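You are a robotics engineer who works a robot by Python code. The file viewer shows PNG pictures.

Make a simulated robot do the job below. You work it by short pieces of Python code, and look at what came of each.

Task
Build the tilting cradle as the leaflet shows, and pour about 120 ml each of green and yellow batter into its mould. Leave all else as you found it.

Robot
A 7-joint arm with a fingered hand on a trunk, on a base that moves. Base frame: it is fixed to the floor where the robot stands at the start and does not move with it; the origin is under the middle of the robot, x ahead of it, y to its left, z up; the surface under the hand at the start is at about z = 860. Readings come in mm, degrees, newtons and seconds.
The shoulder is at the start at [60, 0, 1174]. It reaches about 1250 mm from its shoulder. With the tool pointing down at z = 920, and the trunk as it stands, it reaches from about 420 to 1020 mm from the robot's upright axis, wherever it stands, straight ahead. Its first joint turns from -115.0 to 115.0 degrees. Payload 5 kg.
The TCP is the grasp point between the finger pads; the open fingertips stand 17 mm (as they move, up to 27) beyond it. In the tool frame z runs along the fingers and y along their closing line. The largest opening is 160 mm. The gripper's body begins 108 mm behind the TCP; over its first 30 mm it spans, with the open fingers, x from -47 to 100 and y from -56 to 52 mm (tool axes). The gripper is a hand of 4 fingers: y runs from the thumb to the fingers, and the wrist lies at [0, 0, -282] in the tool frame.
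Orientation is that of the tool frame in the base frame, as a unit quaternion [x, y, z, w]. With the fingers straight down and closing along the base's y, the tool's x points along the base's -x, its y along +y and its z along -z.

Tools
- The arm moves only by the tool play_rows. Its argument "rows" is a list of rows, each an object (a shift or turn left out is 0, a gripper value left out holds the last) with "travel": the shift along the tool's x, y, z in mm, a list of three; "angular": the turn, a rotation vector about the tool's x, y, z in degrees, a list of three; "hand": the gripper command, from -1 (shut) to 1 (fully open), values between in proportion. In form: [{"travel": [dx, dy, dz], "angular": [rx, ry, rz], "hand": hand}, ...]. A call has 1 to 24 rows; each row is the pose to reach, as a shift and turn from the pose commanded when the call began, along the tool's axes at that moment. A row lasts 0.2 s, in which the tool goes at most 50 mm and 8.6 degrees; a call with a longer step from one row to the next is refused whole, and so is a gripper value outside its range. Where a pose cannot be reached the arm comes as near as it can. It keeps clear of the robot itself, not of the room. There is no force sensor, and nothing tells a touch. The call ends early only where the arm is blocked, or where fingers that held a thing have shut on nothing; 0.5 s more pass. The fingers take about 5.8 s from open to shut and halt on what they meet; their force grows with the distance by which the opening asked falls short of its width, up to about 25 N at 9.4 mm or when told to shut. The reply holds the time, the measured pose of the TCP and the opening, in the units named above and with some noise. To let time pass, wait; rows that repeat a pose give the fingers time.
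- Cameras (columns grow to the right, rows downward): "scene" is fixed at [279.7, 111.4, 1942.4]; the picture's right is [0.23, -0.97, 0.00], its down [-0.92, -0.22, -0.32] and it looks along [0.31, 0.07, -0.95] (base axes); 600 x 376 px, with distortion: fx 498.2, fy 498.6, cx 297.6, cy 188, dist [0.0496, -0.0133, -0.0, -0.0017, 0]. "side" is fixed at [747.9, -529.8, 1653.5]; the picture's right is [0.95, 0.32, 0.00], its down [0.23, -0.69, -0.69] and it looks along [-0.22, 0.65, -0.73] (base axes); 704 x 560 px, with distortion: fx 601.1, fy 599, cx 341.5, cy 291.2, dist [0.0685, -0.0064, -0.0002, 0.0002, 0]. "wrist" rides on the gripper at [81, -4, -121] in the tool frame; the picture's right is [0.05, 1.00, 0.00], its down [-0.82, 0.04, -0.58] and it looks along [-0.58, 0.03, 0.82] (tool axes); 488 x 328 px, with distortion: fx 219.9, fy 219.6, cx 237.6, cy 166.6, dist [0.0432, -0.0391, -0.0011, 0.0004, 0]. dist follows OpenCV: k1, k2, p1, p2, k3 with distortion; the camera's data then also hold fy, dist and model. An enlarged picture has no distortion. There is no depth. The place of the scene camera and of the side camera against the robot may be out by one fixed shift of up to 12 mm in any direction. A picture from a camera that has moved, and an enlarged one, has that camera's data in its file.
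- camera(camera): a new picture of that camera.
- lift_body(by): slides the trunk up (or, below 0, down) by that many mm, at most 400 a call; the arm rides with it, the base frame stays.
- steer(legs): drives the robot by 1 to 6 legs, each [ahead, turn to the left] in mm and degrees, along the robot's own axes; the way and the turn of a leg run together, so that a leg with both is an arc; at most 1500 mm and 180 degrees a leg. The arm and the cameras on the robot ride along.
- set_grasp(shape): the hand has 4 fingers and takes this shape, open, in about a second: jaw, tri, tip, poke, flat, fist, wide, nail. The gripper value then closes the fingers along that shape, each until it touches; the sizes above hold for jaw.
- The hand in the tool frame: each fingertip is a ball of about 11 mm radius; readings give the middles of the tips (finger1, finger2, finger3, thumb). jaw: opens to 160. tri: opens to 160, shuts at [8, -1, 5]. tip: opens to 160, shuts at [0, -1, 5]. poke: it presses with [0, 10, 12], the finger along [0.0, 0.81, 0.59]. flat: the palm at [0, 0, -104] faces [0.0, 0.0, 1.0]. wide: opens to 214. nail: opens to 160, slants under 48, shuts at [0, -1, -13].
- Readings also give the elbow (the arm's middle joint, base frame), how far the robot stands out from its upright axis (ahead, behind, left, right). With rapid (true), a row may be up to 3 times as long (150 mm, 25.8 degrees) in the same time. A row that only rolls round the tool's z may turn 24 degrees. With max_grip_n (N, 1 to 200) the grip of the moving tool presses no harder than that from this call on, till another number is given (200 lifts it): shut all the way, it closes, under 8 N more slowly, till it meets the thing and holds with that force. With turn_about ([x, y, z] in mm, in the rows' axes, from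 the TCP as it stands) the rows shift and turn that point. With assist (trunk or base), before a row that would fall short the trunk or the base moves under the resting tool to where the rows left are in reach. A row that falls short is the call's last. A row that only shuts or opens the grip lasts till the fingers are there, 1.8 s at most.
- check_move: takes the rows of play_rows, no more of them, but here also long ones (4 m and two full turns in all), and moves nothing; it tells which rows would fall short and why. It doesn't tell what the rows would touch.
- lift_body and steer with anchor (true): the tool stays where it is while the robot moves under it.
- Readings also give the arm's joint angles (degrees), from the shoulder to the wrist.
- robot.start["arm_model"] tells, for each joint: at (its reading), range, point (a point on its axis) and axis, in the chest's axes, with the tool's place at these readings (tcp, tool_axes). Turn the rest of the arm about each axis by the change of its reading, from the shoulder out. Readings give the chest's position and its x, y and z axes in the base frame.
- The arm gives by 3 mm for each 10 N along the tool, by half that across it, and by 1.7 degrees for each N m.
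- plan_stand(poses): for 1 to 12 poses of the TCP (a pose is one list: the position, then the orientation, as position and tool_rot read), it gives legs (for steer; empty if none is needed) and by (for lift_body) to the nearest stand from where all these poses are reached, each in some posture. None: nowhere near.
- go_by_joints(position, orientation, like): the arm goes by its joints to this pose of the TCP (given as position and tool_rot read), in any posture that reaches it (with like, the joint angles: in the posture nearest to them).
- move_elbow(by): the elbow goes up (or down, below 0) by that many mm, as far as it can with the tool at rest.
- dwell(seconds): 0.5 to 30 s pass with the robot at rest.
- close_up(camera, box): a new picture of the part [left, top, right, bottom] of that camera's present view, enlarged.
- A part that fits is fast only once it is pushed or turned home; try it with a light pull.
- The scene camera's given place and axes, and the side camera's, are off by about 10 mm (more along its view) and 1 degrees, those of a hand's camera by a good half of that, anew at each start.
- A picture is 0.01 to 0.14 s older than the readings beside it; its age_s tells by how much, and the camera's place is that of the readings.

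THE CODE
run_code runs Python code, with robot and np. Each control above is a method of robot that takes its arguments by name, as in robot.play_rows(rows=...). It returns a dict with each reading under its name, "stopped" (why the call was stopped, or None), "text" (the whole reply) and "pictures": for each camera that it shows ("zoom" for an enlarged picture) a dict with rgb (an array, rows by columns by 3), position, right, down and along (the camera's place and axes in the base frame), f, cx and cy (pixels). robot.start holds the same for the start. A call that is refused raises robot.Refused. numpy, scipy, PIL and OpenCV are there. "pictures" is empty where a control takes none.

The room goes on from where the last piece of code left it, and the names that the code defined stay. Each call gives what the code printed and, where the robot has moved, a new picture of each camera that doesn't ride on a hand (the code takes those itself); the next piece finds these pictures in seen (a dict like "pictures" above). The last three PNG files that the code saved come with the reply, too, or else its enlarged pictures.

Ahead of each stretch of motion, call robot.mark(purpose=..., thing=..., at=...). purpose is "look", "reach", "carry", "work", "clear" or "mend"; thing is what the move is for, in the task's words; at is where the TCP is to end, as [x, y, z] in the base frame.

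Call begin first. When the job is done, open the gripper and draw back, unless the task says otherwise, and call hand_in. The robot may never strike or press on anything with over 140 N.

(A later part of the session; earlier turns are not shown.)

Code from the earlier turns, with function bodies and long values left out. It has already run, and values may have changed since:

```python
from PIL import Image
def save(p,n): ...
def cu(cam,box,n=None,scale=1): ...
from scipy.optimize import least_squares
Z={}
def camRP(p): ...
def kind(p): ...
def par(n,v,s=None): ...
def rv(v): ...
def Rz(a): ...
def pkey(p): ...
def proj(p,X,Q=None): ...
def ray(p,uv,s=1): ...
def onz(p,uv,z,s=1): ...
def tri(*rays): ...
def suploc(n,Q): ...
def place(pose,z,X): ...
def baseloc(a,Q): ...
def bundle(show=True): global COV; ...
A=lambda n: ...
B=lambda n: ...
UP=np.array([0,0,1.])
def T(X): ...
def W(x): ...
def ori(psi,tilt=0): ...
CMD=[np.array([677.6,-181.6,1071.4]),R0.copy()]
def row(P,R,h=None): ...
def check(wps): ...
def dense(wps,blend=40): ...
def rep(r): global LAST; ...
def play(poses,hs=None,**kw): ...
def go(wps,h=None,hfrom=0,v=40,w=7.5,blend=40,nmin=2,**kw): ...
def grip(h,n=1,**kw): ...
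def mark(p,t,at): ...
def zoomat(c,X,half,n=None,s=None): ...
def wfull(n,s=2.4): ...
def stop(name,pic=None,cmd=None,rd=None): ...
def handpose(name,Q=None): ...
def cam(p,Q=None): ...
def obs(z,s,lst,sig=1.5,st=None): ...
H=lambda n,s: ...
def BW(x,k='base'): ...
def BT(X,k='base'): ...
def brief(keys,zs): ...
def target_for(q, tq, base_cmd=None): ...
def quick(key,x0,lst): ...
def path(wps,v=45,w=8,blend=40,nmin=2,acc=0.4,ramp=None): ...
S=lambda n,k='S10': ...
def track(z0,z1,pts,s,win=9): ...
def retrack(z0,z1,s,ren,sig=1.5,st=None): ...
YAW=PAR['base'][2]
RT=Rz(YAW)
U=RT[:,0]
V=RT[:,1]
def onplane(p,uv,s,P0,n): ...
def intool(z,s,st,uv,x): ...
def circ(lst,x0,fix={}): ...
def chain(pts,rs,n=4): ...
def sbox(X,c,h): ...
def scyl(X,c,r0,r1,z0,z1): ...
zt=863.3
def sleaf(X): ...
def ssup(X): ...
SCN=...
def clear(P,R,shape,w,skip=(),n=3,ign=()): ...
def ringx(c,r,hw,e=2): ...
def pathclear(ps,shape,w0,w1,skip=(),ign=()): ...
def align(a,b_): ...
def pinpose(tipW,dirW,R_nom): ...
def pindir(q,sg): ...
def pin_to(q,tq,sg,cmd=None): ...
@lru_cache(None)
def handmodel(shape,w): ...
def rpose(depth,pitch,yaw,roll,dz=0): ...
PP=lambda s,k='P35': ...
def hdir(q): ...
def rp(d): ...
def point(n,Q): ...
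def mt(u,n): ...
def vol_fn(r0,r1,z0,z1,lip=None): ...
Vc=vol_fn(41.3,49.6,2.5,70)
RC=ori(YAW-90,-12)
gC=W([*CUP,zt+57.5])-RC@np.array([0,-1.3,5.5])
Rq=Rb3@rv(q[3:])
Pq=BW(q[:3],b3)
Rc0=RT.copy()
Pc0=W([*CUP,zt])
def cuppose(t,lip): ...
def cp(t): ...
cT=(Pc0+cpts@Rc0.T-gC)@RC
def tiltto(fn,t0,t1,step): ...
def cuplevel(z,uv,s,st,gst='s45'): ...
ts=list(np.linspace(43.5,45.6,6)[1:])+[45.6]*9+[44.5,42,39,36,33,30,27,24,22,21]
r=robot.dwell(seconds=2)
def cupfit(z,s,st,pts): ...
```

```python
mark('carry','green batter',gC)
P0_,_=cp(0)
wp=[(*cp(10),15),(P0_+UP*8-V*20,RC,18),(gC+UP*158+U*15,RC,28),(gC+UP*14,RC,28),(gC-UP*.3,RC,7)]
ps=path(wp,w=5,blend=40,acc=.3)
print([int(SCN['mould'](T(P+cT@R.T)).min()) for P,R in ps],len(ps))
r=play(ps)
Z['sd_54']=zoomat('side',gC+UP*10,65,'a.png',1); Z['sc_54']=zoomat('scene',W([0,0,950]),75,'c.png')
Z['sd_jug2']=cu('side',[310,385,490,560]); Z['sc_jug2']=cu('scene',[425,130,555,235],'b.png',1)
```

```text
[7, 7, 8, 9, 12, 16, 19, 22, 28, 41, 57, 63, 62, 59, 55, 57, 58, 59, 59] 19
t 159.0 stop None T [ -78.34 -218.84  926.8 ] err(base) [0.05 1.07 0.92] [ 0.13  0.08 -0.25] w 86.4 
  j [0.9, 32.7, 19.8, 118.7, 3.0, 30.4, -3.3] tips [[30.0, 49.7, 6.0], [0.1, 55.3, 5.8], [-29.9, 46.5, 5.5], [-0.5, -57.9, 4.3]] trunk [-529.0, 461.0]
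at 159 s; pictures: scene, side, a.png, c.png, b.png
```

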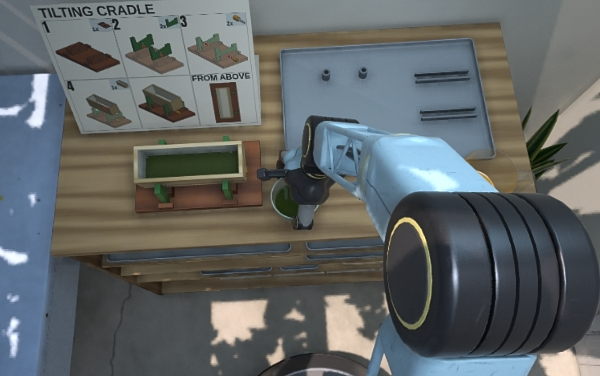

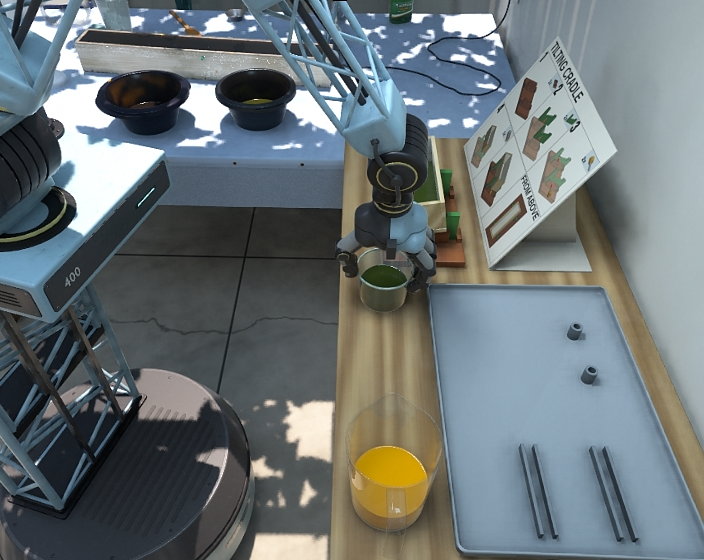

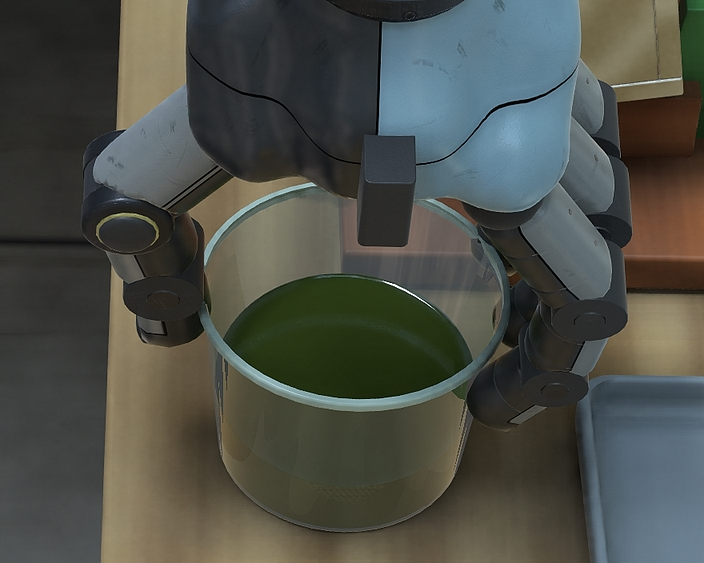

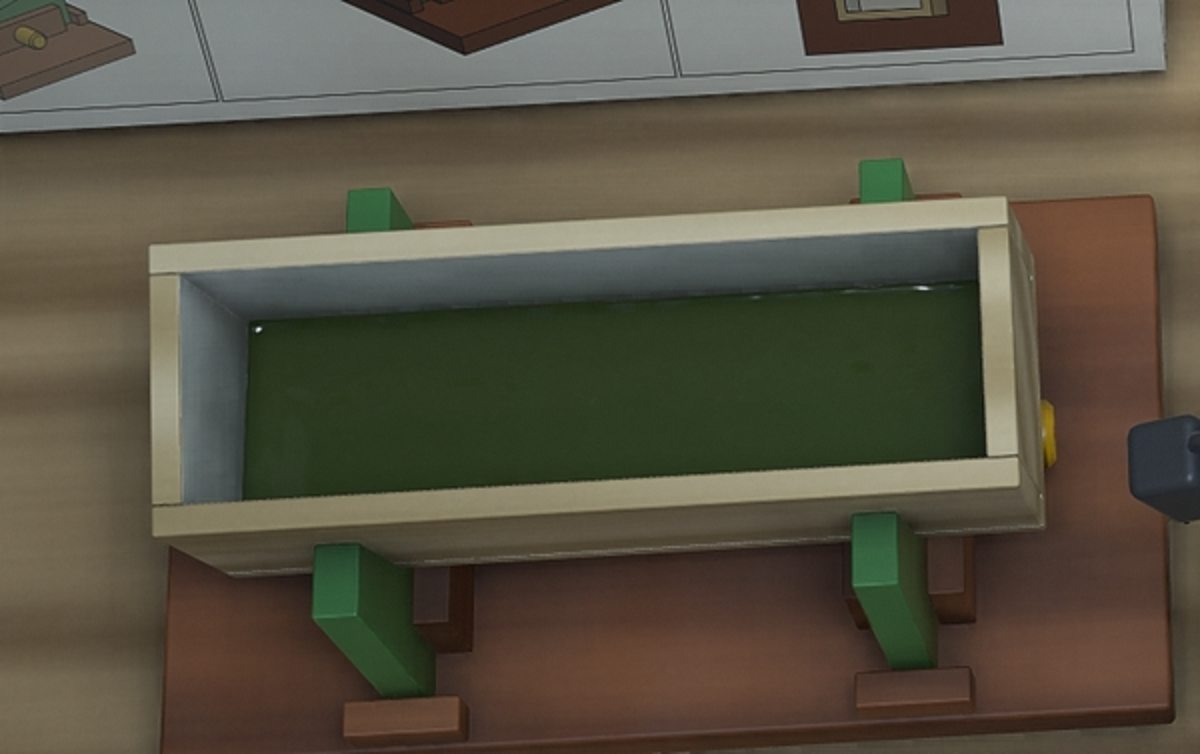

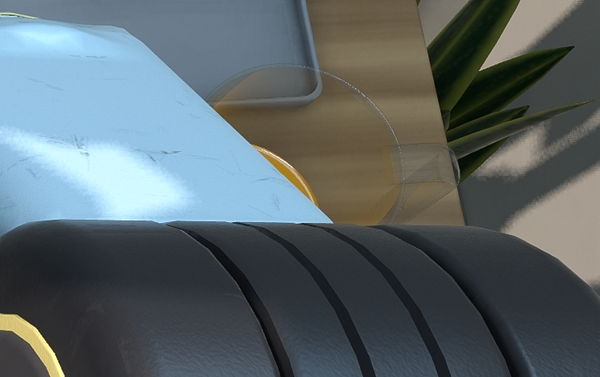

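```python
print('rim'); jr=circ([('sd_jug1',1.7,[(299,310),(836,310),(590,561),(400,495),(770,485)]),('sc_jug0',2,[(640,531),(720,505),(785,440),(805,370)]),('sc_jug2',1,[(402,175),(290,65),(360,92)]),('w0_jug',2.4,[(650,152),(620,735),(450,685),(340,570),(318,440),(365,305)])],[-84,-598,1005,58])
print('liq'); jl=circ([('sd_jug1',1.7,[(530,335),(560,731),(752,540),(680,395),(400,385)]),('sc_jug0',2,[(646,460),(304,425),(620,370)]),('w0_jug',2.4,[(590,489),(402,290),(797,270),(740,410),(450,420)])],[-84,-598,905,52])
print('foot'); jf=circ([('sd_jug1',1.7,[(530,803),(400,761),(690,735),(340,660)]),('sc_jug0',2,[(268,470),(445,640),(320,580)]),('w0_jug',2.4,[(600,72)])],[-84,-598,864,50],{2:864})
sp,e=tri(ray(Z['sd_jug1'],(553,42),1.7),ray(Z['w0_jug'],(1030,415),2.4)); print('spout',T(sp),e)
for z in [1000,990,980]: print(z,'handle end',T(onz(Z['sc_jug2'],(459,165),z,1)),T(onz(Z['w0_jug'],(155,490),z,2.4)),T(onz(Z['w0_jug'],(200,595),z,2.4)),T(onz(Z['sd_jug1'],(575,820),z,1.7)))
hb,e=tri(ray(Z['sd_jug1'],(505,935),1.7),ray(Z['w0_jug'],(252,342),2.4)); print('handle low',T(hb),e)
for uv in [(450,95),(380,145),(680,110),(760,175),(500,62),(610,62)]: print(T(onz(Z['sd_jug1'],uv,jr[2],1.7))[:2]-jr[:2])
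im=Image.fromarray(np.array(Z['w48']['rgb'],dtype=np.uint8)).crop((170,225,240,310)).resize((700,850),Image.BICUBIC); im.save('a.png')
Z['w54']=wfull('b.png',2)
```

```text
rim
[ -82.98 -598.7  1004.86   59.02] rms 0.44
liq
[ -82.78 -599.83  903.96   50.81] rms 0.93
foot
[ -82.99 -600.39  864.     50.92] rms 0.72
spout [ -83.37 -528.97 1005.57] [0.4, 0.4]
1000 handle end [ -87.35 -691.57 1000.  ] [-101.75 -688.17 1000.  ] [ -77.4  -688.98 1000.  ] [ -85.  -710.1 1000. ]
990 handle end [ -84.03 -696.69  990.  ] [ -97.47 -692.86  990.  ] [ -71.82 -693.71  990.  ] [ -84.16 -706.04  990.  ]
980 handle end [ -80.7  -701.81  980.  ] [ -93.2  -697.56  980.  ] [ -66.24 -698.45  980.  ] [ -83.32 -701.97  980.  ]
handle low [ -92.85 -693.3   893.98] [0.01, 0.01]
[-24.92  54.46]
[-41.13  40.53]
[28.2  51.74]
[45.36 34.8 ]
[-13.11  63.86]
[12.62 64.53]
at 159 s; pictures: a.png, b.png
```

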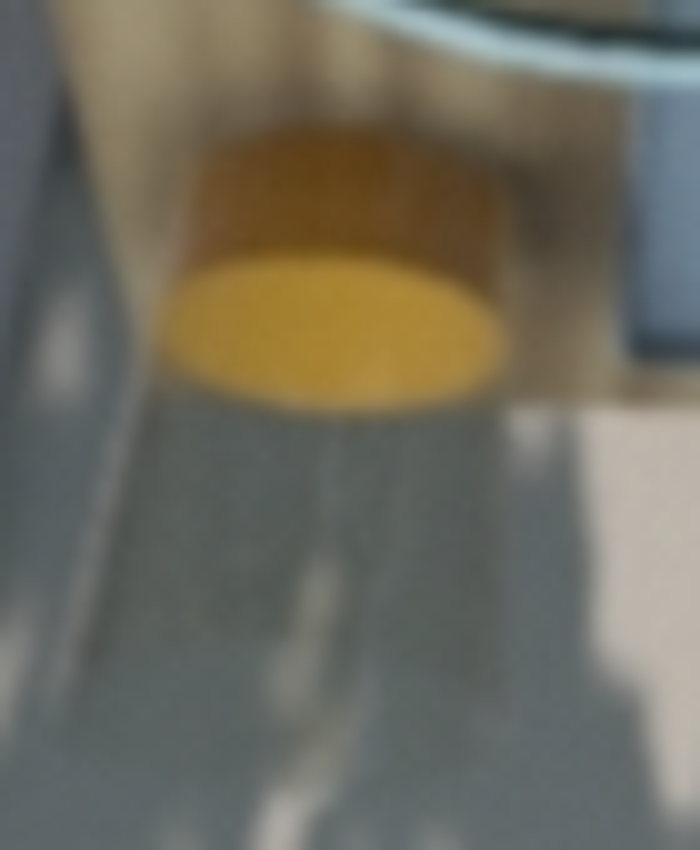

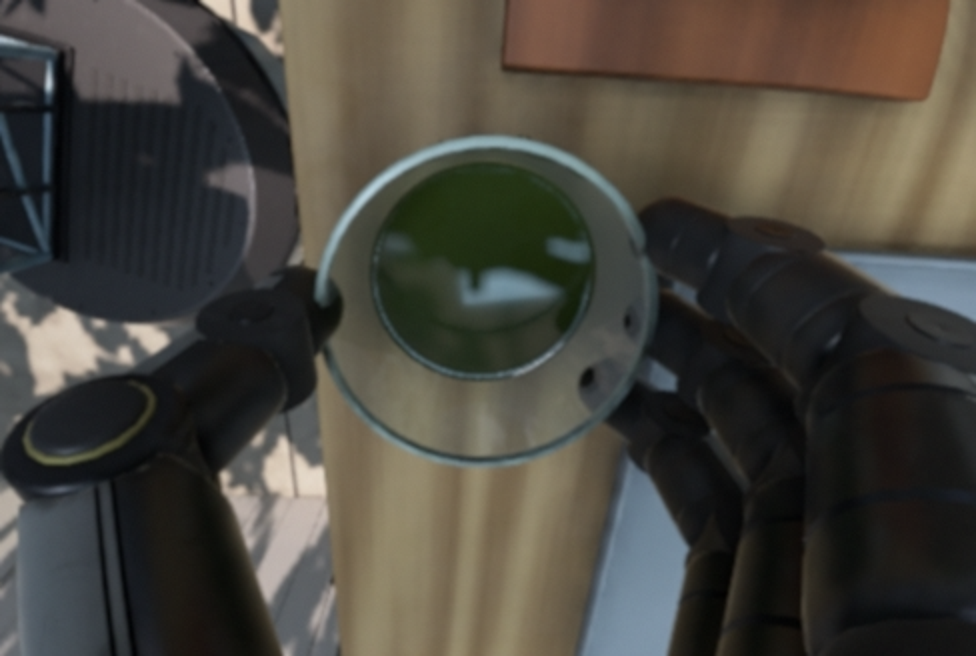

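```python
JUG=np.array([-83.0,-599.2])
SCN['jug']=lambda X:scyl(X,JUG,50.7,60,zt,1006); SCN['handle']=lambda X:sbox(X,[-84.5,-677,946],[13,24,53])
for th,hp,fw in [(45,92,3),(45,98,4),(40,90,4),(35,85,4),(50,100,2)]:
    R=ori(YAW-90,-th); P=W([JUG[0],JUG[1]+fw,zt+hp])-R@np.array([0,-1.3,5.5])
    pl=np.array([[x,y,-104] for x in np.linspace(-48,48,13) for y in(-20,0,20)]); X=T(P+pl@R.T)
    print(th,hp,fw,clear(P,R,'jaw',155,n=2),'palm',SCN['handle'](X).min().round(1),SCN['jug'](X).min().round(1),clear(P,R,'jaw',113,[k for k in SCN if k!='jug'],1))
# inside of the jug with its spout
g=np.arange(-72,72,.8)+.4; zz=np.arange(3,141.7,.8)+.4
GX,GY,GZ=np.meshgrid(g,g,zz,indexing='ij'); an=np.abs(np.degrees(np.arctan2(GY,GX)))
rin=51+(GZ-40.7)*(58-51)/101+11*np.clip(1-(an/30),0,1)**1.3*np.clip((GZ-105)/36.7,0,1)**1.5
m=np.hypot(GX,GY)<rin; JX,JZ=GX[m],GZ[m]; del GX,GY,GZ,an,rin,m
def Vj(t,head=0):
    t=np.radians(t); return ((JZ*np.cos(t)-JX*np.sin(t))<141.7*np.cos(t)-69*np.sin(t)+head).sum()*.512/1000
print('V0',Vj(0,40.7-141.7)); print([(t,round(Vj(t)),round(Vj(t,4))) for t in range(54,78,2)])
```

```text
45 92 3 [(5.9, 'jug', 'th'), (10.4, 'handle', 'body')] palm 5.5 29.1 [(-7.1, 'jug', 'th')]
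45 98 4 [(7.0, 'jug', 'th'), (15.9, 'handle', 'body')] palm 8.0 32.7 [(-7.6, 'jug', 'th')]
40 90 4 [(3.0, 'jug', 'th'), (16.8, 'handle', 'body')] palm 7.5 28.0 [(-7.3, 'jug', 'th')]
35 85 4 [(-0.2, 'jug', 'th'), (20.6, 'handle', 'body')] palm 11.5 25.7 [(-7.1, 'jug', 'th')]
50 100 2 [(7.9, 'jug', 'th'), (10.7, 'handle', 'body')] palm 7.1 34.6 [(-7.0, 'jug', 'th')]
V0 291.678208
[(54, 379, 434), (56, 333, 387), (58, 290, 341), (60, 249, 298), (62, 210, 256), (64, 174, 217), (66, 140, 181), (68, 110, 147), (70, 83, 116), (72, 58, 87), (74, 38, 62), (76, 21, 40)]
at 159 s; pictures: none, as the robot has not moved
```

```python
RJ=ori(YAW-90,-45); gJ=W([JUG[0],JUG[1]+4,zt+98])-RJ@np.array([0,-0.3,5.5])
wp=[(gC+UP*95,RC,32),(W([-83,-400,1085]),ori(YAW-90,-28),45),(gJ+UP*135-V*12,RJ,40),(gJ+UP*25-V*4,RJ,25)]
ps=path(wp,blend=45); pathclear(ps,'jaw',120,160)
Rj0=RT.copy(); Pj0=W([*JUG,zt]); LIPJ=np.array([0,70,142.])
def jugpose(t,lip):
    Rc=rv(-U*t)@Rj0; Pc=lip-Rc@LIPJ; dR=Rc@Rj0.T
    return Pc+dR@(gJ-Pj0),dR@RJ,Pc,Rc
r=check([w[:2] for w in wp]+[(gJ,RJ),(gJ+UP*100,RJ),jugpose(45,W([-11,-60,1070]))[:2],jugpose(70,W([-11,-30,1025]))[:2]])
mark('clear','green batter',gC+UP*95)
grip(122)
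mark('reach','yellow batter',gJ)
r=play(ps,[160]*len(ps)); stop('s55')
Z['w55']=wfull('a.png',2); Z['sd_55']=zoomat('side',W([0,-20,950]),70,'b.png'); Z['sc_55']=cu('scene',[255,165,340,230],'c.png',2)
```

```text
18 rows; min (3.5, 'cup', 'th') [3, 16, 41, 73, 99, 125, 154, 133, 108, 86, 70, 62, 58, 39, 24, 20, 12, 10]
every row is in reach
fingertips at the last pose, as now bent (base frame): [[656.0, 385.0, 1059.0], [670.0, 361.0, 1072.0], [669.0, 332.0, 1084.0], [560.0, 329.0, 1073.0]]
t 160.7 stop None T [ -78.22 -218.77  926.5 ] err(base) [0.15 1.17 0.62] [-0.03  0.06 -0.24] w 122.8 
  j [0.9, 32.7, 19.7, 118.6, 3.0, 30.5, -3.2] tips [[29.5, 71.9, 7.3], [0.2, 71.9, 7.1], [-30.9, 71.3, 7.3], [0.0, -72.7, 4.2]] trunk [-529.0, 461.0]
t 164.6 stop None T [ -84.26 -601.49  988.4 ] err(base) [-1.96  1.08 -1.79] [0.17 0.02 0.05] w 160.0 
  j [40.4, 51.2, 21.0, 83.2, 17.5, 78.7, -47.5] tips [[29.5, 90.6, 6.7], [-0.3, 91.1, 7.8], [-30.7, 90.8, 6.2], [-0.7, -93.7, 3.2]] trunk [-529.0, 461.0]
stop s55 read-cmd [-1.96  1.08 -1.79] pic-cmd [-2.25  0.8  -1.35] [0.03 0.07 0.16]
at 165 s; pictures: scene, side, a.png, b.png, c.png
```

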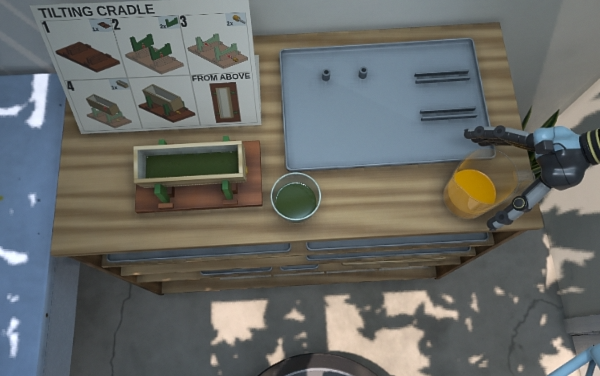

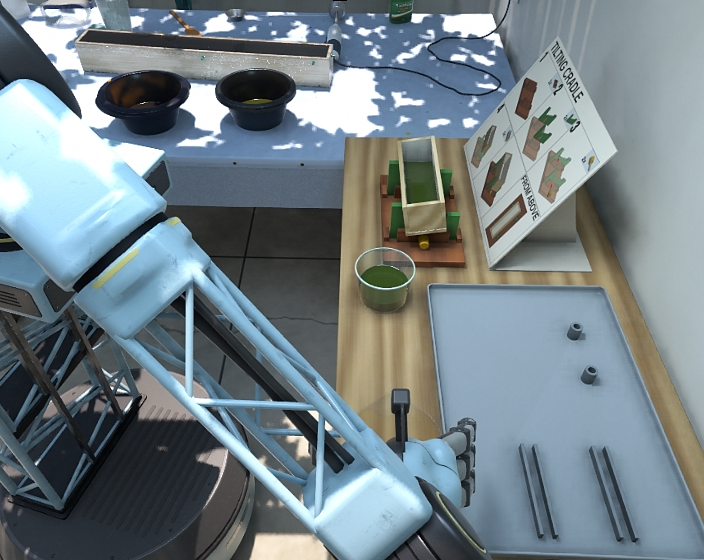

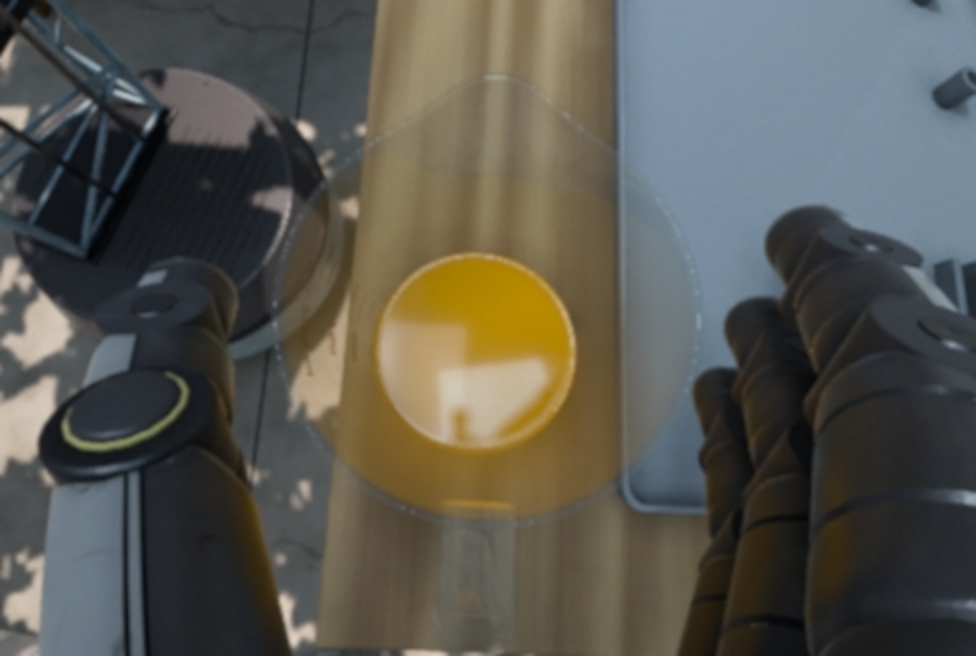

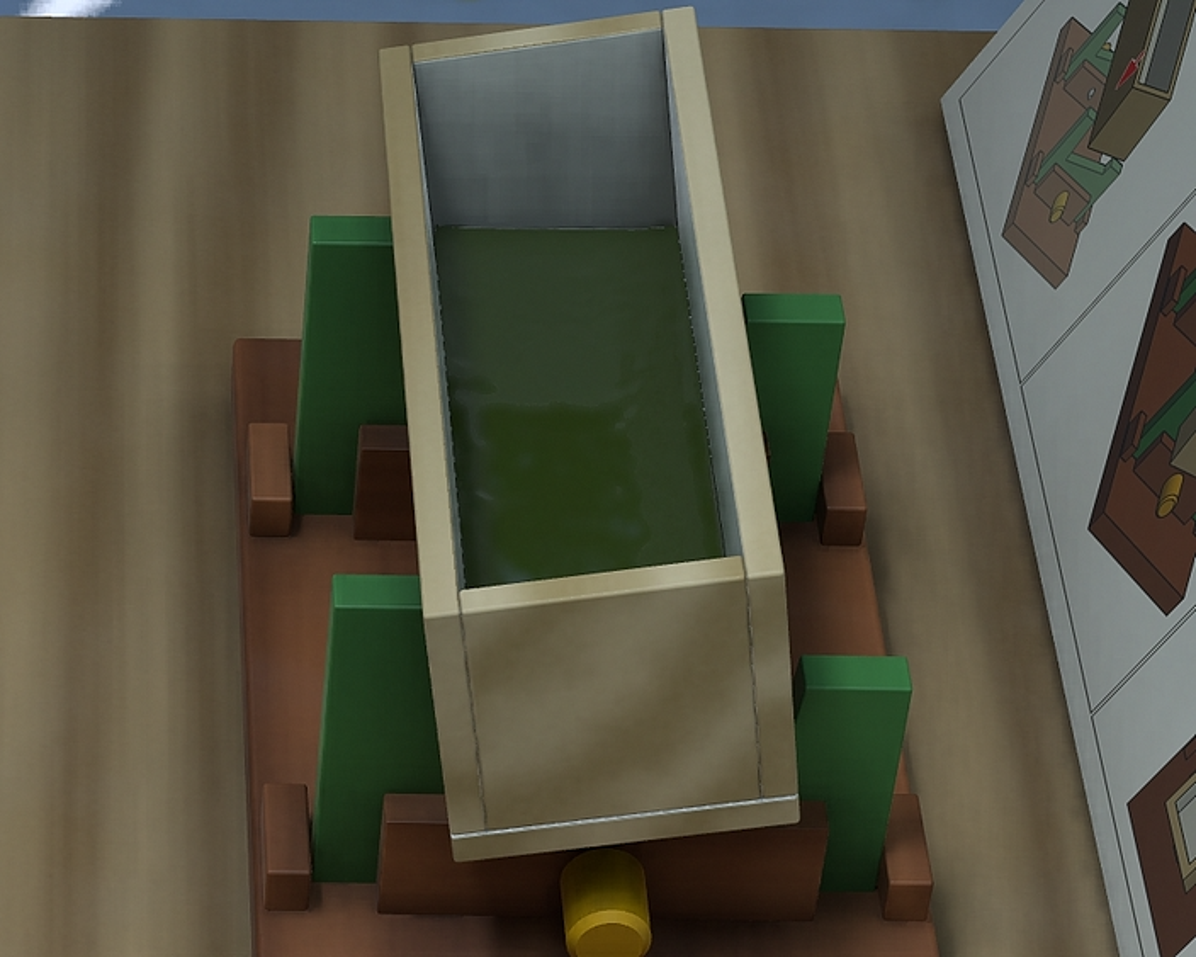

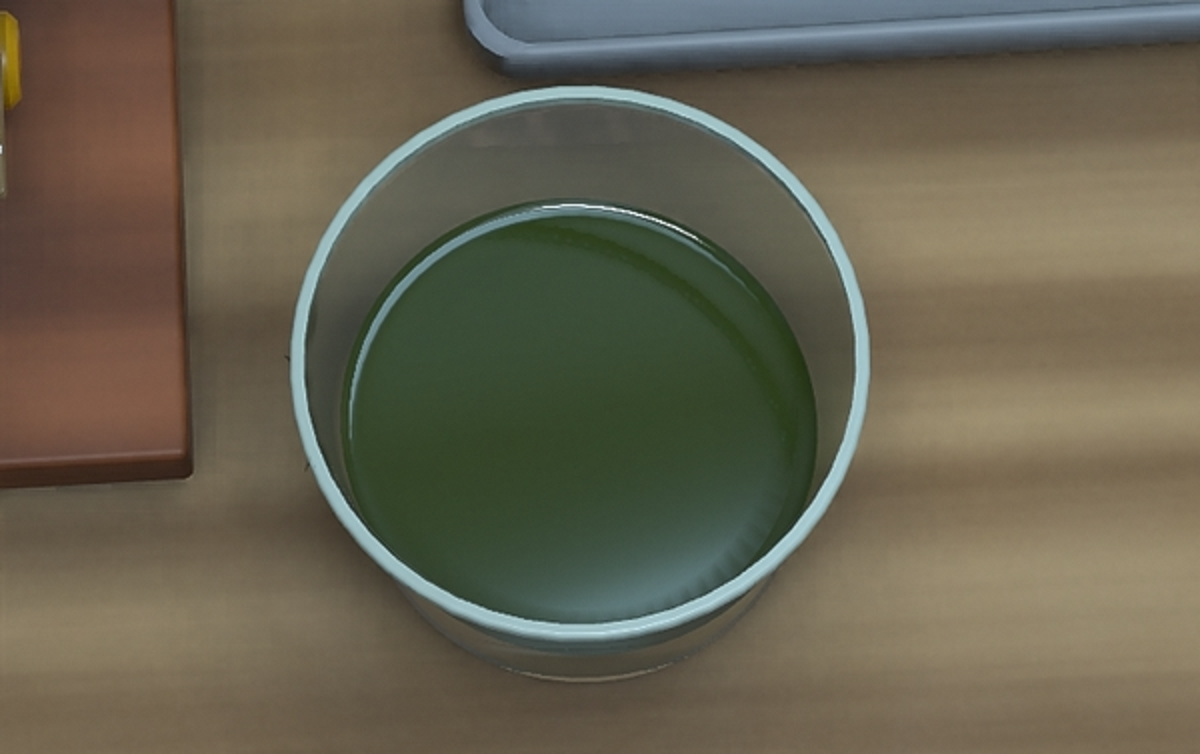

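```python
import inspect
print('gJ',gJ,T(gJ),'CMD',T(CMD[0]))
print('Pj0',Pj0,'LIPJ',LIPJ)
print(Rj0, RJ)
print(list(SCN.keys()))
```

```text
gJ [ 692.9  -159.35  965.19] [ -82.7  -599.09  965.19] CMD [ -82.7  -603.09  990.19]
Pj0 [ 692.65 -159.54  863.3 ] LIPJ [  0.  70. 142.]
[[ 0.96 -0.29  0.  ]
 [ 0.29  0.96  0.  ]
 [ 0.    0.    1.  ]] [[-0.2   0.96 -0.2 ]
 [ 0.68  0.29  0.68]
 [ 0.71  0.   -0.71]]
['table', 'tray', 'mould', 'pL', 'pR', 'cup', 'jug', 'board', 'sup', 'leaf', 'wall', 'hold', 'handle']
at 165 s; pictures: none, as the robot has not moved
```

```python
Z['w56']=wfull('w56.png')
Z['sd_56']=cu('side',[250,300,560,560],'sd_56.png',1.3)
Z['sc_56']=cu('scene',[380,100,600,260],'sc_56.png',1.6)
print(clear(gJ,RJ,'jaw',135,n=6))
print(clear(gJ,RJ,'jaw',115,n=6))
```

```text
[(1.3, 'jug', 'th'), (16.2, 'handle', 'body'), (52.7, 'tray', 'f3tip'), (65.4, 'table', 'f3tip'), (115.2, 'hold', 'f3tip'), (295.7, 'pR', 'f1tip')]
[(-5.9, 'jug', 'th'), (16.2, 'handle', 'body'), (54.5, 'tray', 'f3tip'), (65.4, 'table', 'f3tip'), (124.2, 'hold', 'f3tip'), (300.3, 'cup', 'f1tip')]
at 165 s; pictures: w56.png, sd_56.png, sc_56.png
```

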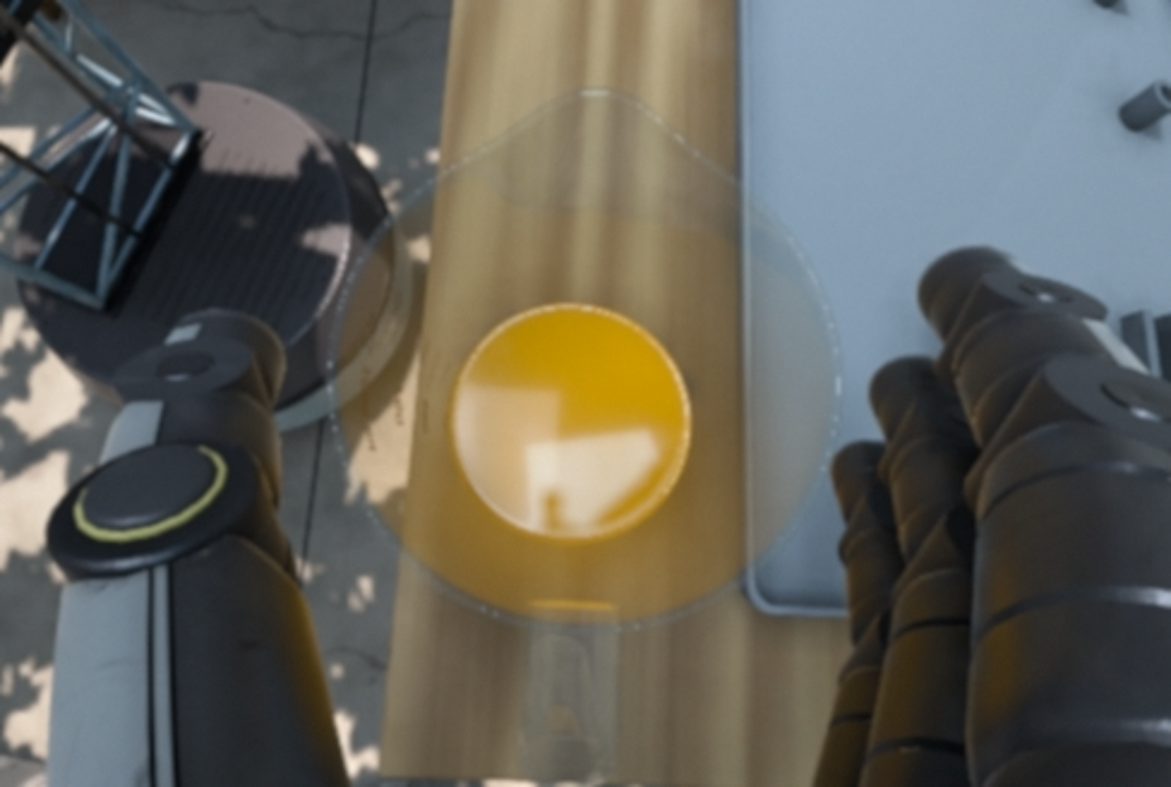

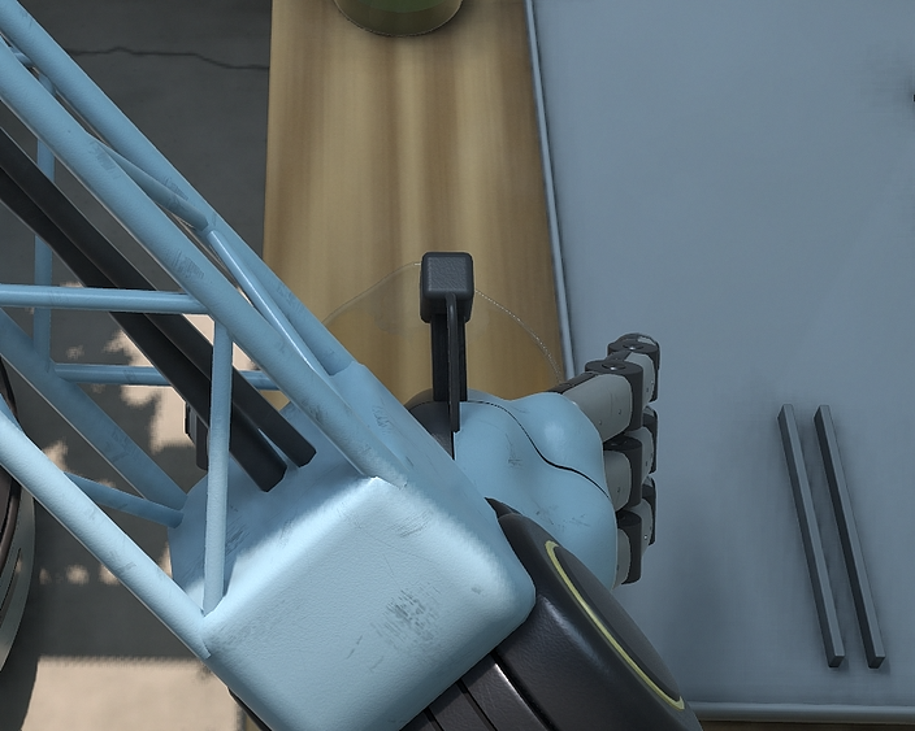

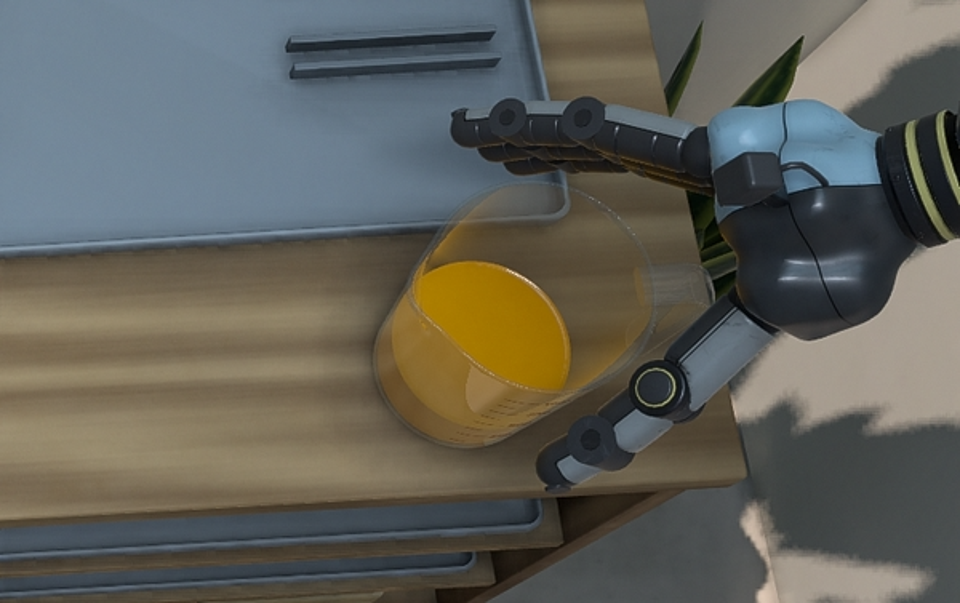

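```python
def jugd(X):
    r=np.hypot(X[:,0]-JUG[0],X[:,1]-JUG[1]); h=X[:,2]-zt
    rr=50.7+(59-50.7)*np.clip(h,0,142)/142
    return np.where(h>142,np.hypot(r-59,h-142),r-rr)
for w in [160,145,135,125,115,110]:
    S_,nm=handmodel('jaw',w); X=T(gJ+S_[:,:3]@RJ.T); d=jugd(X)-S_[:,3]
    o={}
    for a,b,x in zip(nm,d,X):
        if a not in o or b<o[a][0]: o[a]=(round(b,1),x.round(0))
    print(w,o)
```

```text
@lru_cache(None)
160 {'f1': (np.float64(9.4), array([  -5., -606., 1014.])), 'f1tip': (np.float64(24.2), array([   6., -574.,  982.])), 'f2': (np.float64(9.2), array([ -21., -629., 1010.])), 'f2tip': (np.float64(22.0), array([   6., -595.,  961.])), 'f3': (np.float64(20.5), array([ -21., -651.,  989.])), 'f3tip': (np.float64(24.7), array([   6., -616.,  940.])), 'th': (np.float64(9.5), array([-147., -649., 1016.])), 'thtip': (np.float64(21.9), array([-173., -596.,  962.])), 'body': (np.float64(34.8), array([ -58., -708., 1043.])), 'box': (np.float64(60.5), array([ -83., -731., 1020.])), 'cam': (np.float64(87.5), array([ -87., -651., 1104.])), 'wrist': (np.float64(79.6), array([ -83., -730., 1096.])), 'motor': (np.float64(144.3), array([ -83., -798., 1165.]))}
145 {'f1': (np.float64(6.0), array([  -9., -605., 1014.])), 'f1tip': (np.float64(17.1), array([  -1., -574.,  982.])), 'f2': (np.float64(7.2), array([ -23., -629., 1010.])), 'f2tip': (np.float64(14.5), array([  -1., -595.,  961.])), 'f3': (np.float64(17.7), array([  -2., -621.,  944.])), 'f3tip': (np.float64(17.4), array([  -1., -616.,  940.])), 'th': (np.float64(5.7), array([-148., -606.,  988.])), 'thtip': (np.float64(14.4), array([-166., -596.,  962.])), 'body': (np.float64(34.8), array([ -58., -708., 1043.])), 'box': (np.float64(60.5), array([ -83., -731., 1020.])), 'cam': (np.float64(87.5), array([ -87.,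 -651., 1104.])), 'wrist': (np.float64(79.6), array([ -83., -730., 1096.])), 'motor': (np.float64(144.3), array([ -83., -798., 1165.]))}
135 {'f1': (np.float64(3.8), array([ -11., -605., 1013.])), 'f1tip': (np.float64(12.3), array([  -6., -574.,  982.])), 'f2': (np.float64(6.0), array([ -24., -628., 1009.])), 'f2tip': (np.float64(9.5), array([  -6., -595.,  961.])), 'f3': (np.float64(13.2), array([  -6., -621.,  944.])), 'f3tip': (np.float64(12.5), array([  -6., -616.,  940.])), 'th': (np.float64(2.1), array([-145., -605.,  988.])), 'thtip': (np.float64(9.4), array([-161., -596.,  962.])), 'body': (np.float64(34.8), array([ -58., -708., 1043.])), 'box': (np.float64(60.5), array([ -83., -731., 1020.])), 'cam': (np.float64(87.5), array([ -87., -651., 1104.])), 'wrist': (np.float64(79.6), array([ -83., -730., 1096.])), 'motor': (np.float64(144.3), array([ -83., -798., 1165.]))}
125 {'f1': (np.float64(1.3), array([ -11., -598., 1006.])), 'f1tip': (np.float64(7.6), array([ -11., -574.,  982.])), 'f2': (np.float64(4.5), array([ -11., -599.,  965.])), 'f2tip': (np.float64(4.5), array([ -11., -595.,  961.])), 'f3': (np.float64(8.8), array([ -11., -620.,  944.])), 'f3tip': (np.float64(7.6), array([ -11., -616.,  940.])), 'th': (np.float64(-1.5), array([-141., -605.,  988.])), 'thtip': (np.float64(4.4), array([-156., -596.,  962.])), 'body': (np.float64(34.8), array([ -58., -708., 1043.])), 'box': (np.float64(60.5), array([ -83., -731., 1020.])), 'cam': (np.float64(87.5), array([ -87., -651., 1104.])), 'wrist': (np.float64(79.6), array([ -83., -730., 1096.])), 'motor': (np.float64(144.3), array([ -83., -798., 1165.]))}
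115 {'f1': (np.float64(-1.5), array([ -14., -597., 1006.])), 'f1tip': (np.float64(2.9), array([ -16., -574.,  982.])), 'f2': (np.float64(-0.1), array([ -15., -599.,  965.])), 'f2tip': (np.float64(-0.5), array([ -16., -595.,  961.])), 'f3': (np.float64(4.4), array([ -15., -620.,  944.])), 'f3tip': (np.float64(2.7), array([ -16., -616.,  940.])), 'th': (np.float64(-5.0), array([-138., -605.,  988.])), 'thtip': (np.float64(-0.6), array([-151., -596.,  962.])), 'body': (np.float64(34.8), array([ -58., -708., 1043.])), 'box': (np.float64(60.5), array([ -83., -731., 1020.])), 'cam': (np.float64(87.5), array([ -87., -651., 1104.])), 'wrist': (np.float64(79.6), array([ -83., -730., 1096.])), 'motor': (np.float64(144.3), array([ -83., -798., 1165.]))}
110 {'f1': (np.float64(-2.9), array([ -15., -597., 1006.])), 'f1tip': (np.float64(0.5), array([ -19., -574.,  982.])), 'f2': (np.float64(-2.4), array([ -18., -599.,  965.])), 'f2tip': (np.float64(-3.0), array([ -19., -595.,  961.])), 'f3': (np.float64(2.2), array([ -18., -620.,  944.])), 'f3tip': (np.float64(0.3), array([ -19., -616.,  940.])), 'th': (np.float64(-6.8), array([-136., -605.,  988.])), 'thtip': (np.float64(-3.1), array([-148., -596.,  962.])), 'body': (np.float64(34.8), array([ -58., -708., 1043.])), 'box': (np.float64(60.5), array([ -83., -731., 1020.])), 'cam': (np.float64(87.5), array([ -87., -651., 1104.])), 'wrist': (np.float64(79.6), array([ -83., -730., 1096.])), 'motor': (np.float64(144.3), array([ -83., -798., 1165.]))}
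at 165 s; pictures: none, as the robot has not moved
```

```python
mark('reach','jug of yellow batter',gJ)
go([(gJ,RJ)],h=145,v=10)
r=grip(0,2,max_grip_n=20)
print(r['text'])
Z['w57']=wfull('w57.png'); stop('s57',Z['w57']); Z['w57']['stop']='s57'
Z['sc_57']=cu('scene',[380,100,600,260],'sc_57.png',1.6)
```

```text
rows 6
t 166.3 stop None T [ -83.63 -598.02  964.2 ] err(base) [-1.2   0.75 -0.99] [ 0.04 -0.08  0.01] w 144.0 
  j [40.1, 52.8, 20.9, 83.8, 17.3, 76.7, -48.1] tips [[30.1, 83.0, 6.1], [0.3, 83.9, 7.2], [-30.5, 82.6, 6.0], [-0.2, -83.4, 3.7]] trunk [-529.0, 461.0]
t 168.8 stop None T [ -84.02 -597.91  964.  ] err(base) [-1.6   0.75 -1.19] [ 0.07 -0.23 -0.06] w 103.5 
  j [40.2, 52.7, 20.9, 83.9, 17.3, 76.6, -48.2] tips [[30.3, 59.3, 7.3], [0.1, 64.1, 5.8], [-30.4, 61.3, 6.1], [0.0, -66.2, 3.2]] trunk [-529.0, 461.0]
t: 168.8
position: [691.3, -158.6, 964.0]
tool_rot: [0.551, 0.742, 0.23, -0.306]
gripper_width: 103.5
shape: jaw
fingertips: [[30.3, 59.3, 7.3], [0.1, 64.1, 5.8], [-30.4, 61.3, 6.1], [0.0, -66.2, 3.2]]
joint angles: [40.2, 52.7, 20.9, 83.9, 17.3, 76.6, -48.2]
elbow: [390.7, -260.7, 1444.1]
joints allow a turn about the tool's z of: [250.0, -180.0]
trunk travel left (down, up): [-529.0, 461.0]
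robot x, y, heading: [-0.2, -2.1, -0.0]
stands out: [814.0, 310.0, 350.0, 415.0]
chest position: [1.0, -0.6, 1175.4]
chest axes: [[1.0, -0.0001, -0.0001], [0.0001, 1.0, 0.0001], [0.0001, -0.0001, 1.0]]
stop s57 read-cmd [-1.6   0.75 -1.19] pic-cmd [-2.39  0.42 -0.77] [ 0.07 -0.12 -0.04]
at 169 s; pictures: scene, side, w57.png, sc_57.png
```

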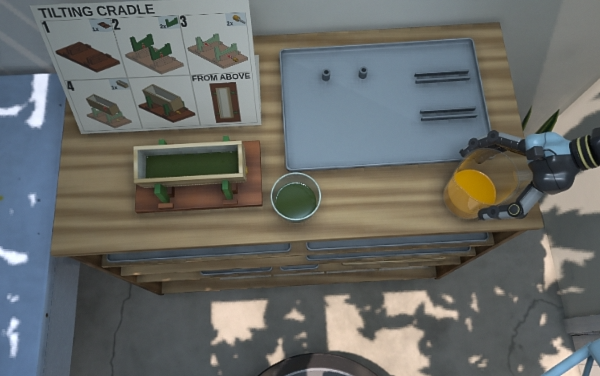

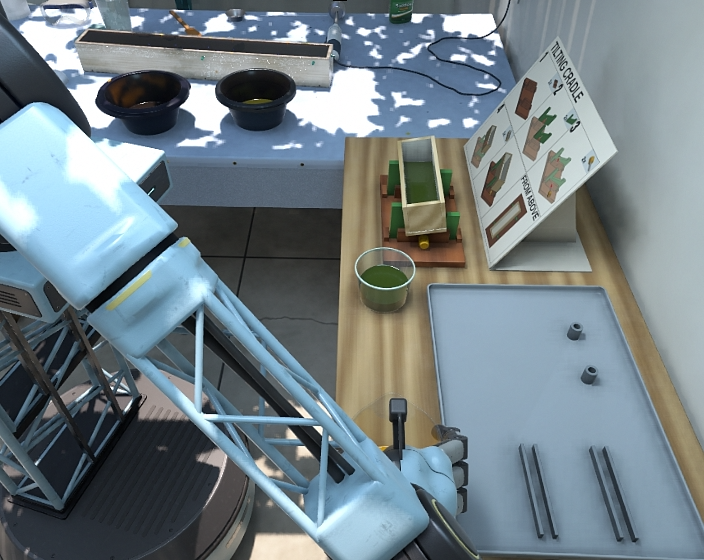

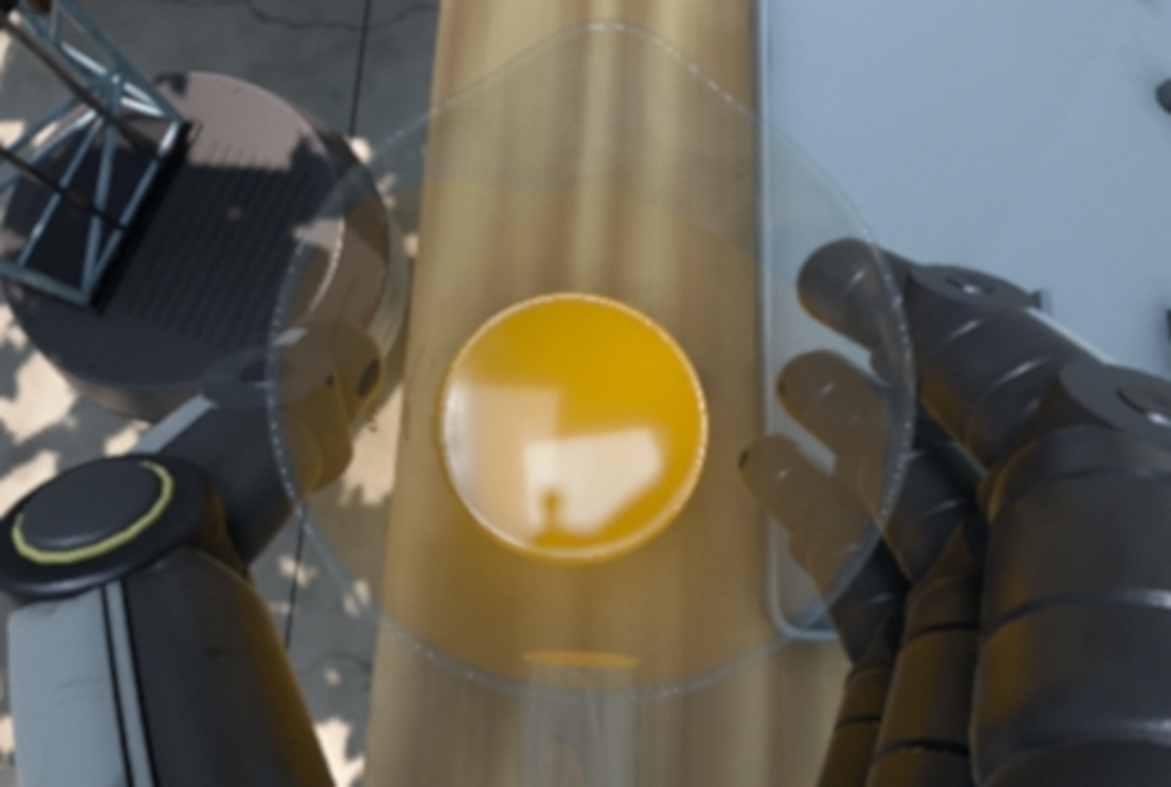

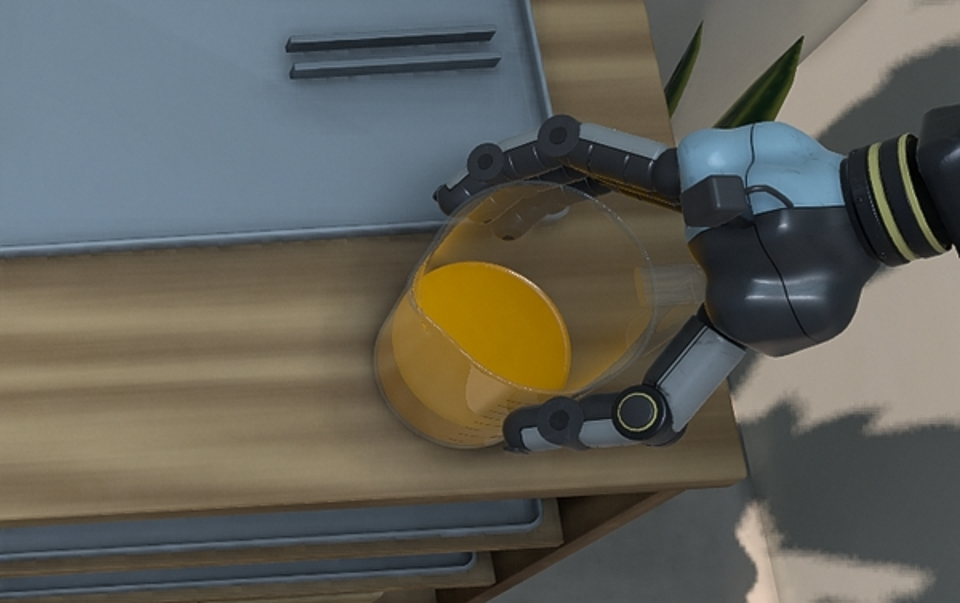

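```python
p=Z['w57']
rim=[(272,380),(290,490),(350,590),(450,660),(580,692),(700,678),(820,605),(890,500),(910,390),(890,270),(830,175),(320,210),(285,290)]
X=np.array([T(onz(p,uv,zt+142,2.4)) for uv in rim]); 
A=np.c_[2*X[:,:2],np.ones(len(X))]; s=np.linalg.lstsq(A,(X[:,:2]**2).sum(1),rcond=None)[0]; print('rim c',s[:2],'r',np.sqrt(s[2]+s[0]**2+s[1]**2))
print('tip',T(onz(p,(608,22),zt+142,2.4)))
liq=[(441,428),(574,293),(707,428),(574,561),(480,333),(668,333),(668,522),(480,522)]
X=np.array([T(onz(p,uv,904,2.4)) for uv in liq]); A=np.c_[2*X[:,:2],np.ones(len(X))]; s=np.linalg.lstsq(A,(X[:,:2]**2).sum(1),rcond=None)[0]; print('liq c',s[:2],'r',np.sqrt(s[2]+s[0]**2+s[1]**2))
# green level in mould
for uv in [(436,226),(678,227),(440,272),(680,243)]:
    X=onplane(Z['sd_55'],uv,1.7,Pq+Rq[:,1]*102,Rq[:,1]); print(uv,T(X),Rq.T@(X-Pq))
# jug surface points
th=np.linspace(0,2*np.pi,48,endpoint=False); JP=np.array([[ (50.7+8.3*h/142)*np.cos(a),(50.7+8.3*h/142)*np.sin(a),h] for h in np.linspace(0,142,15) for a in th]+[[0,70,142],[0,64,132]])
def jugclear(P,R):
    dR=R@RJ.T; Xw=P+(Pj0+JP@Rj0.T-gJ)@dR.T; X=T(Xw)
    return sorted([(round(float(SCN[k](X).min()),1),k) for k in ['mould','cup','sup','leaf','pR','table','tray']])[:2]
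for t,l in [(40,[-11,-60,1085]),(50,[-11,-35,1055]),(55,[-11,-30,1042]),(58,[-11,-30,1036]),(62,[-11,-30,1030]),(67,[-11,-30,1025]),(55,[-11,-45,1035]),(58,[-11,-45,1030]),(62,[-11,-45,1026]),(67,[-11,-45,1022])]:
    P,R=jugpose(t,W(l))[:2]; print(t,l,jugclear(P,R),clear(P,R,'jaw',110,skip=('jug','handle'),n=2))
```

```text
rim c [ -83.72 -599.  ] r 59.32881497232417
tip [ -84.57 -528.93 1005.3 ]
liq c [ -82.73 -599.64] r 50.27294271945353
(436, 226) [-32.09  98.69 938.39] [-28.59 102.    21.21]
(678, 227) [ 27.33  99.03 939.03] [ 30.04 102.    11.53]
(440, 272) [-30.05  98.73 924.96] [-28.91 102.     7.63]
(680, 243) [ 28.34  99.04 934.39] [ 30.23 102.     6.78]
40 [-11, -60, 1085] [(36.8, 'mould'), (59.2, 'cup')] [(91.8, 'mould', 'f1tip'), (136.9, 'sup', 'thtip')]
50 [-11, -35, 1055] [(15.7, 'mould'), (53.0, 'cup')] [(71.1, 'mould', 'f1tip'), (112.2, 'sup', 'thtip')]
55 [-11, -30, 1042] [(11.8, 'mould'), (51.1, 'cup')] [(62.6, 'mould', 'f1tip'), (104.2, 'sup', 'thtip')]
58 [-11, -30, 1036] [(10.8, 'mould'), (50.8, 'cup')] [(59.2, 'mould', 'f1tip'), (101.7, 'sup', 'thtip')]
62 [-11, -30, 1030] [(11.7, 'mould'), (52.9, 'cup')] [(56.4, 'mould', 'f1tip'), (100.2, 'sup', 'thtip')]
67 [-11, -30, 1025] [(15.1, 'mould'), (58.6, 'cup')] [(55.0, 'mould', 'f1tip'), (100.4, 'sup', 'thtip')]
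55 [-11, -45, 1035] [(12.7, 'mould'), (40.3, 'cup')] [(56.2, 'mould', 'f1tip'), (101.7, 'sup', 'thtip')]
58 [-11, -45, 1030] [(13.0, 'mould'), (41.5, 'cup')] [(53.7, 'mould', 'f1tip'), (100.0, 'sup', 'thtip')]
62 [-11, -45, 1026] [(15.0, 'mould'), (45.9, 'cup')] [(52.8, 'mould', 'f1tip'), (100.0, 'sup', 'thtip')]
67 [-11, -45, 1022] [(17.3, 'mould'), (52.9, 'cup')] [(52.3, 'mould', 'f1tip'), (100.8, 'sup', 'thtip')]
at 169 s; pictures: none, as the robot has not moved
```

```python
Z['sd_57']=zoomat('side',W([0,60,955]),50,'sd_57.png')
Z['sc_57b']=zoomat('scene',W([0,0,955]),65,'sc_57b.png')
Z['sd_cup57']=zoomat('side',W([-80,-218.7,900]),50,'sd_cup57.png')
print([k for k in Z if 'cup' in k], list(Z)[-25:])
```

```text
['sc_cup', 'sd_cup', 'sd_cup57'] ['w49', 'sd_49', 'w50', 'sd_50', 'w51', 'w52', 'sd_52', 'w53', 'sd_53', 'sd_54', 'sc_54', 'sd_jug2', 'sc_jug2', 'w54', 'w55', 'sd_55', 'sc_55', 'w56', 'sd_56', 'sc_56', 'w57', 'sc_57', 'sd_57', 'sc_57b', 'sd_cup57']
at 169 s; pictures: sd_57.png, sc_57b.png, sd_cup57.png
```

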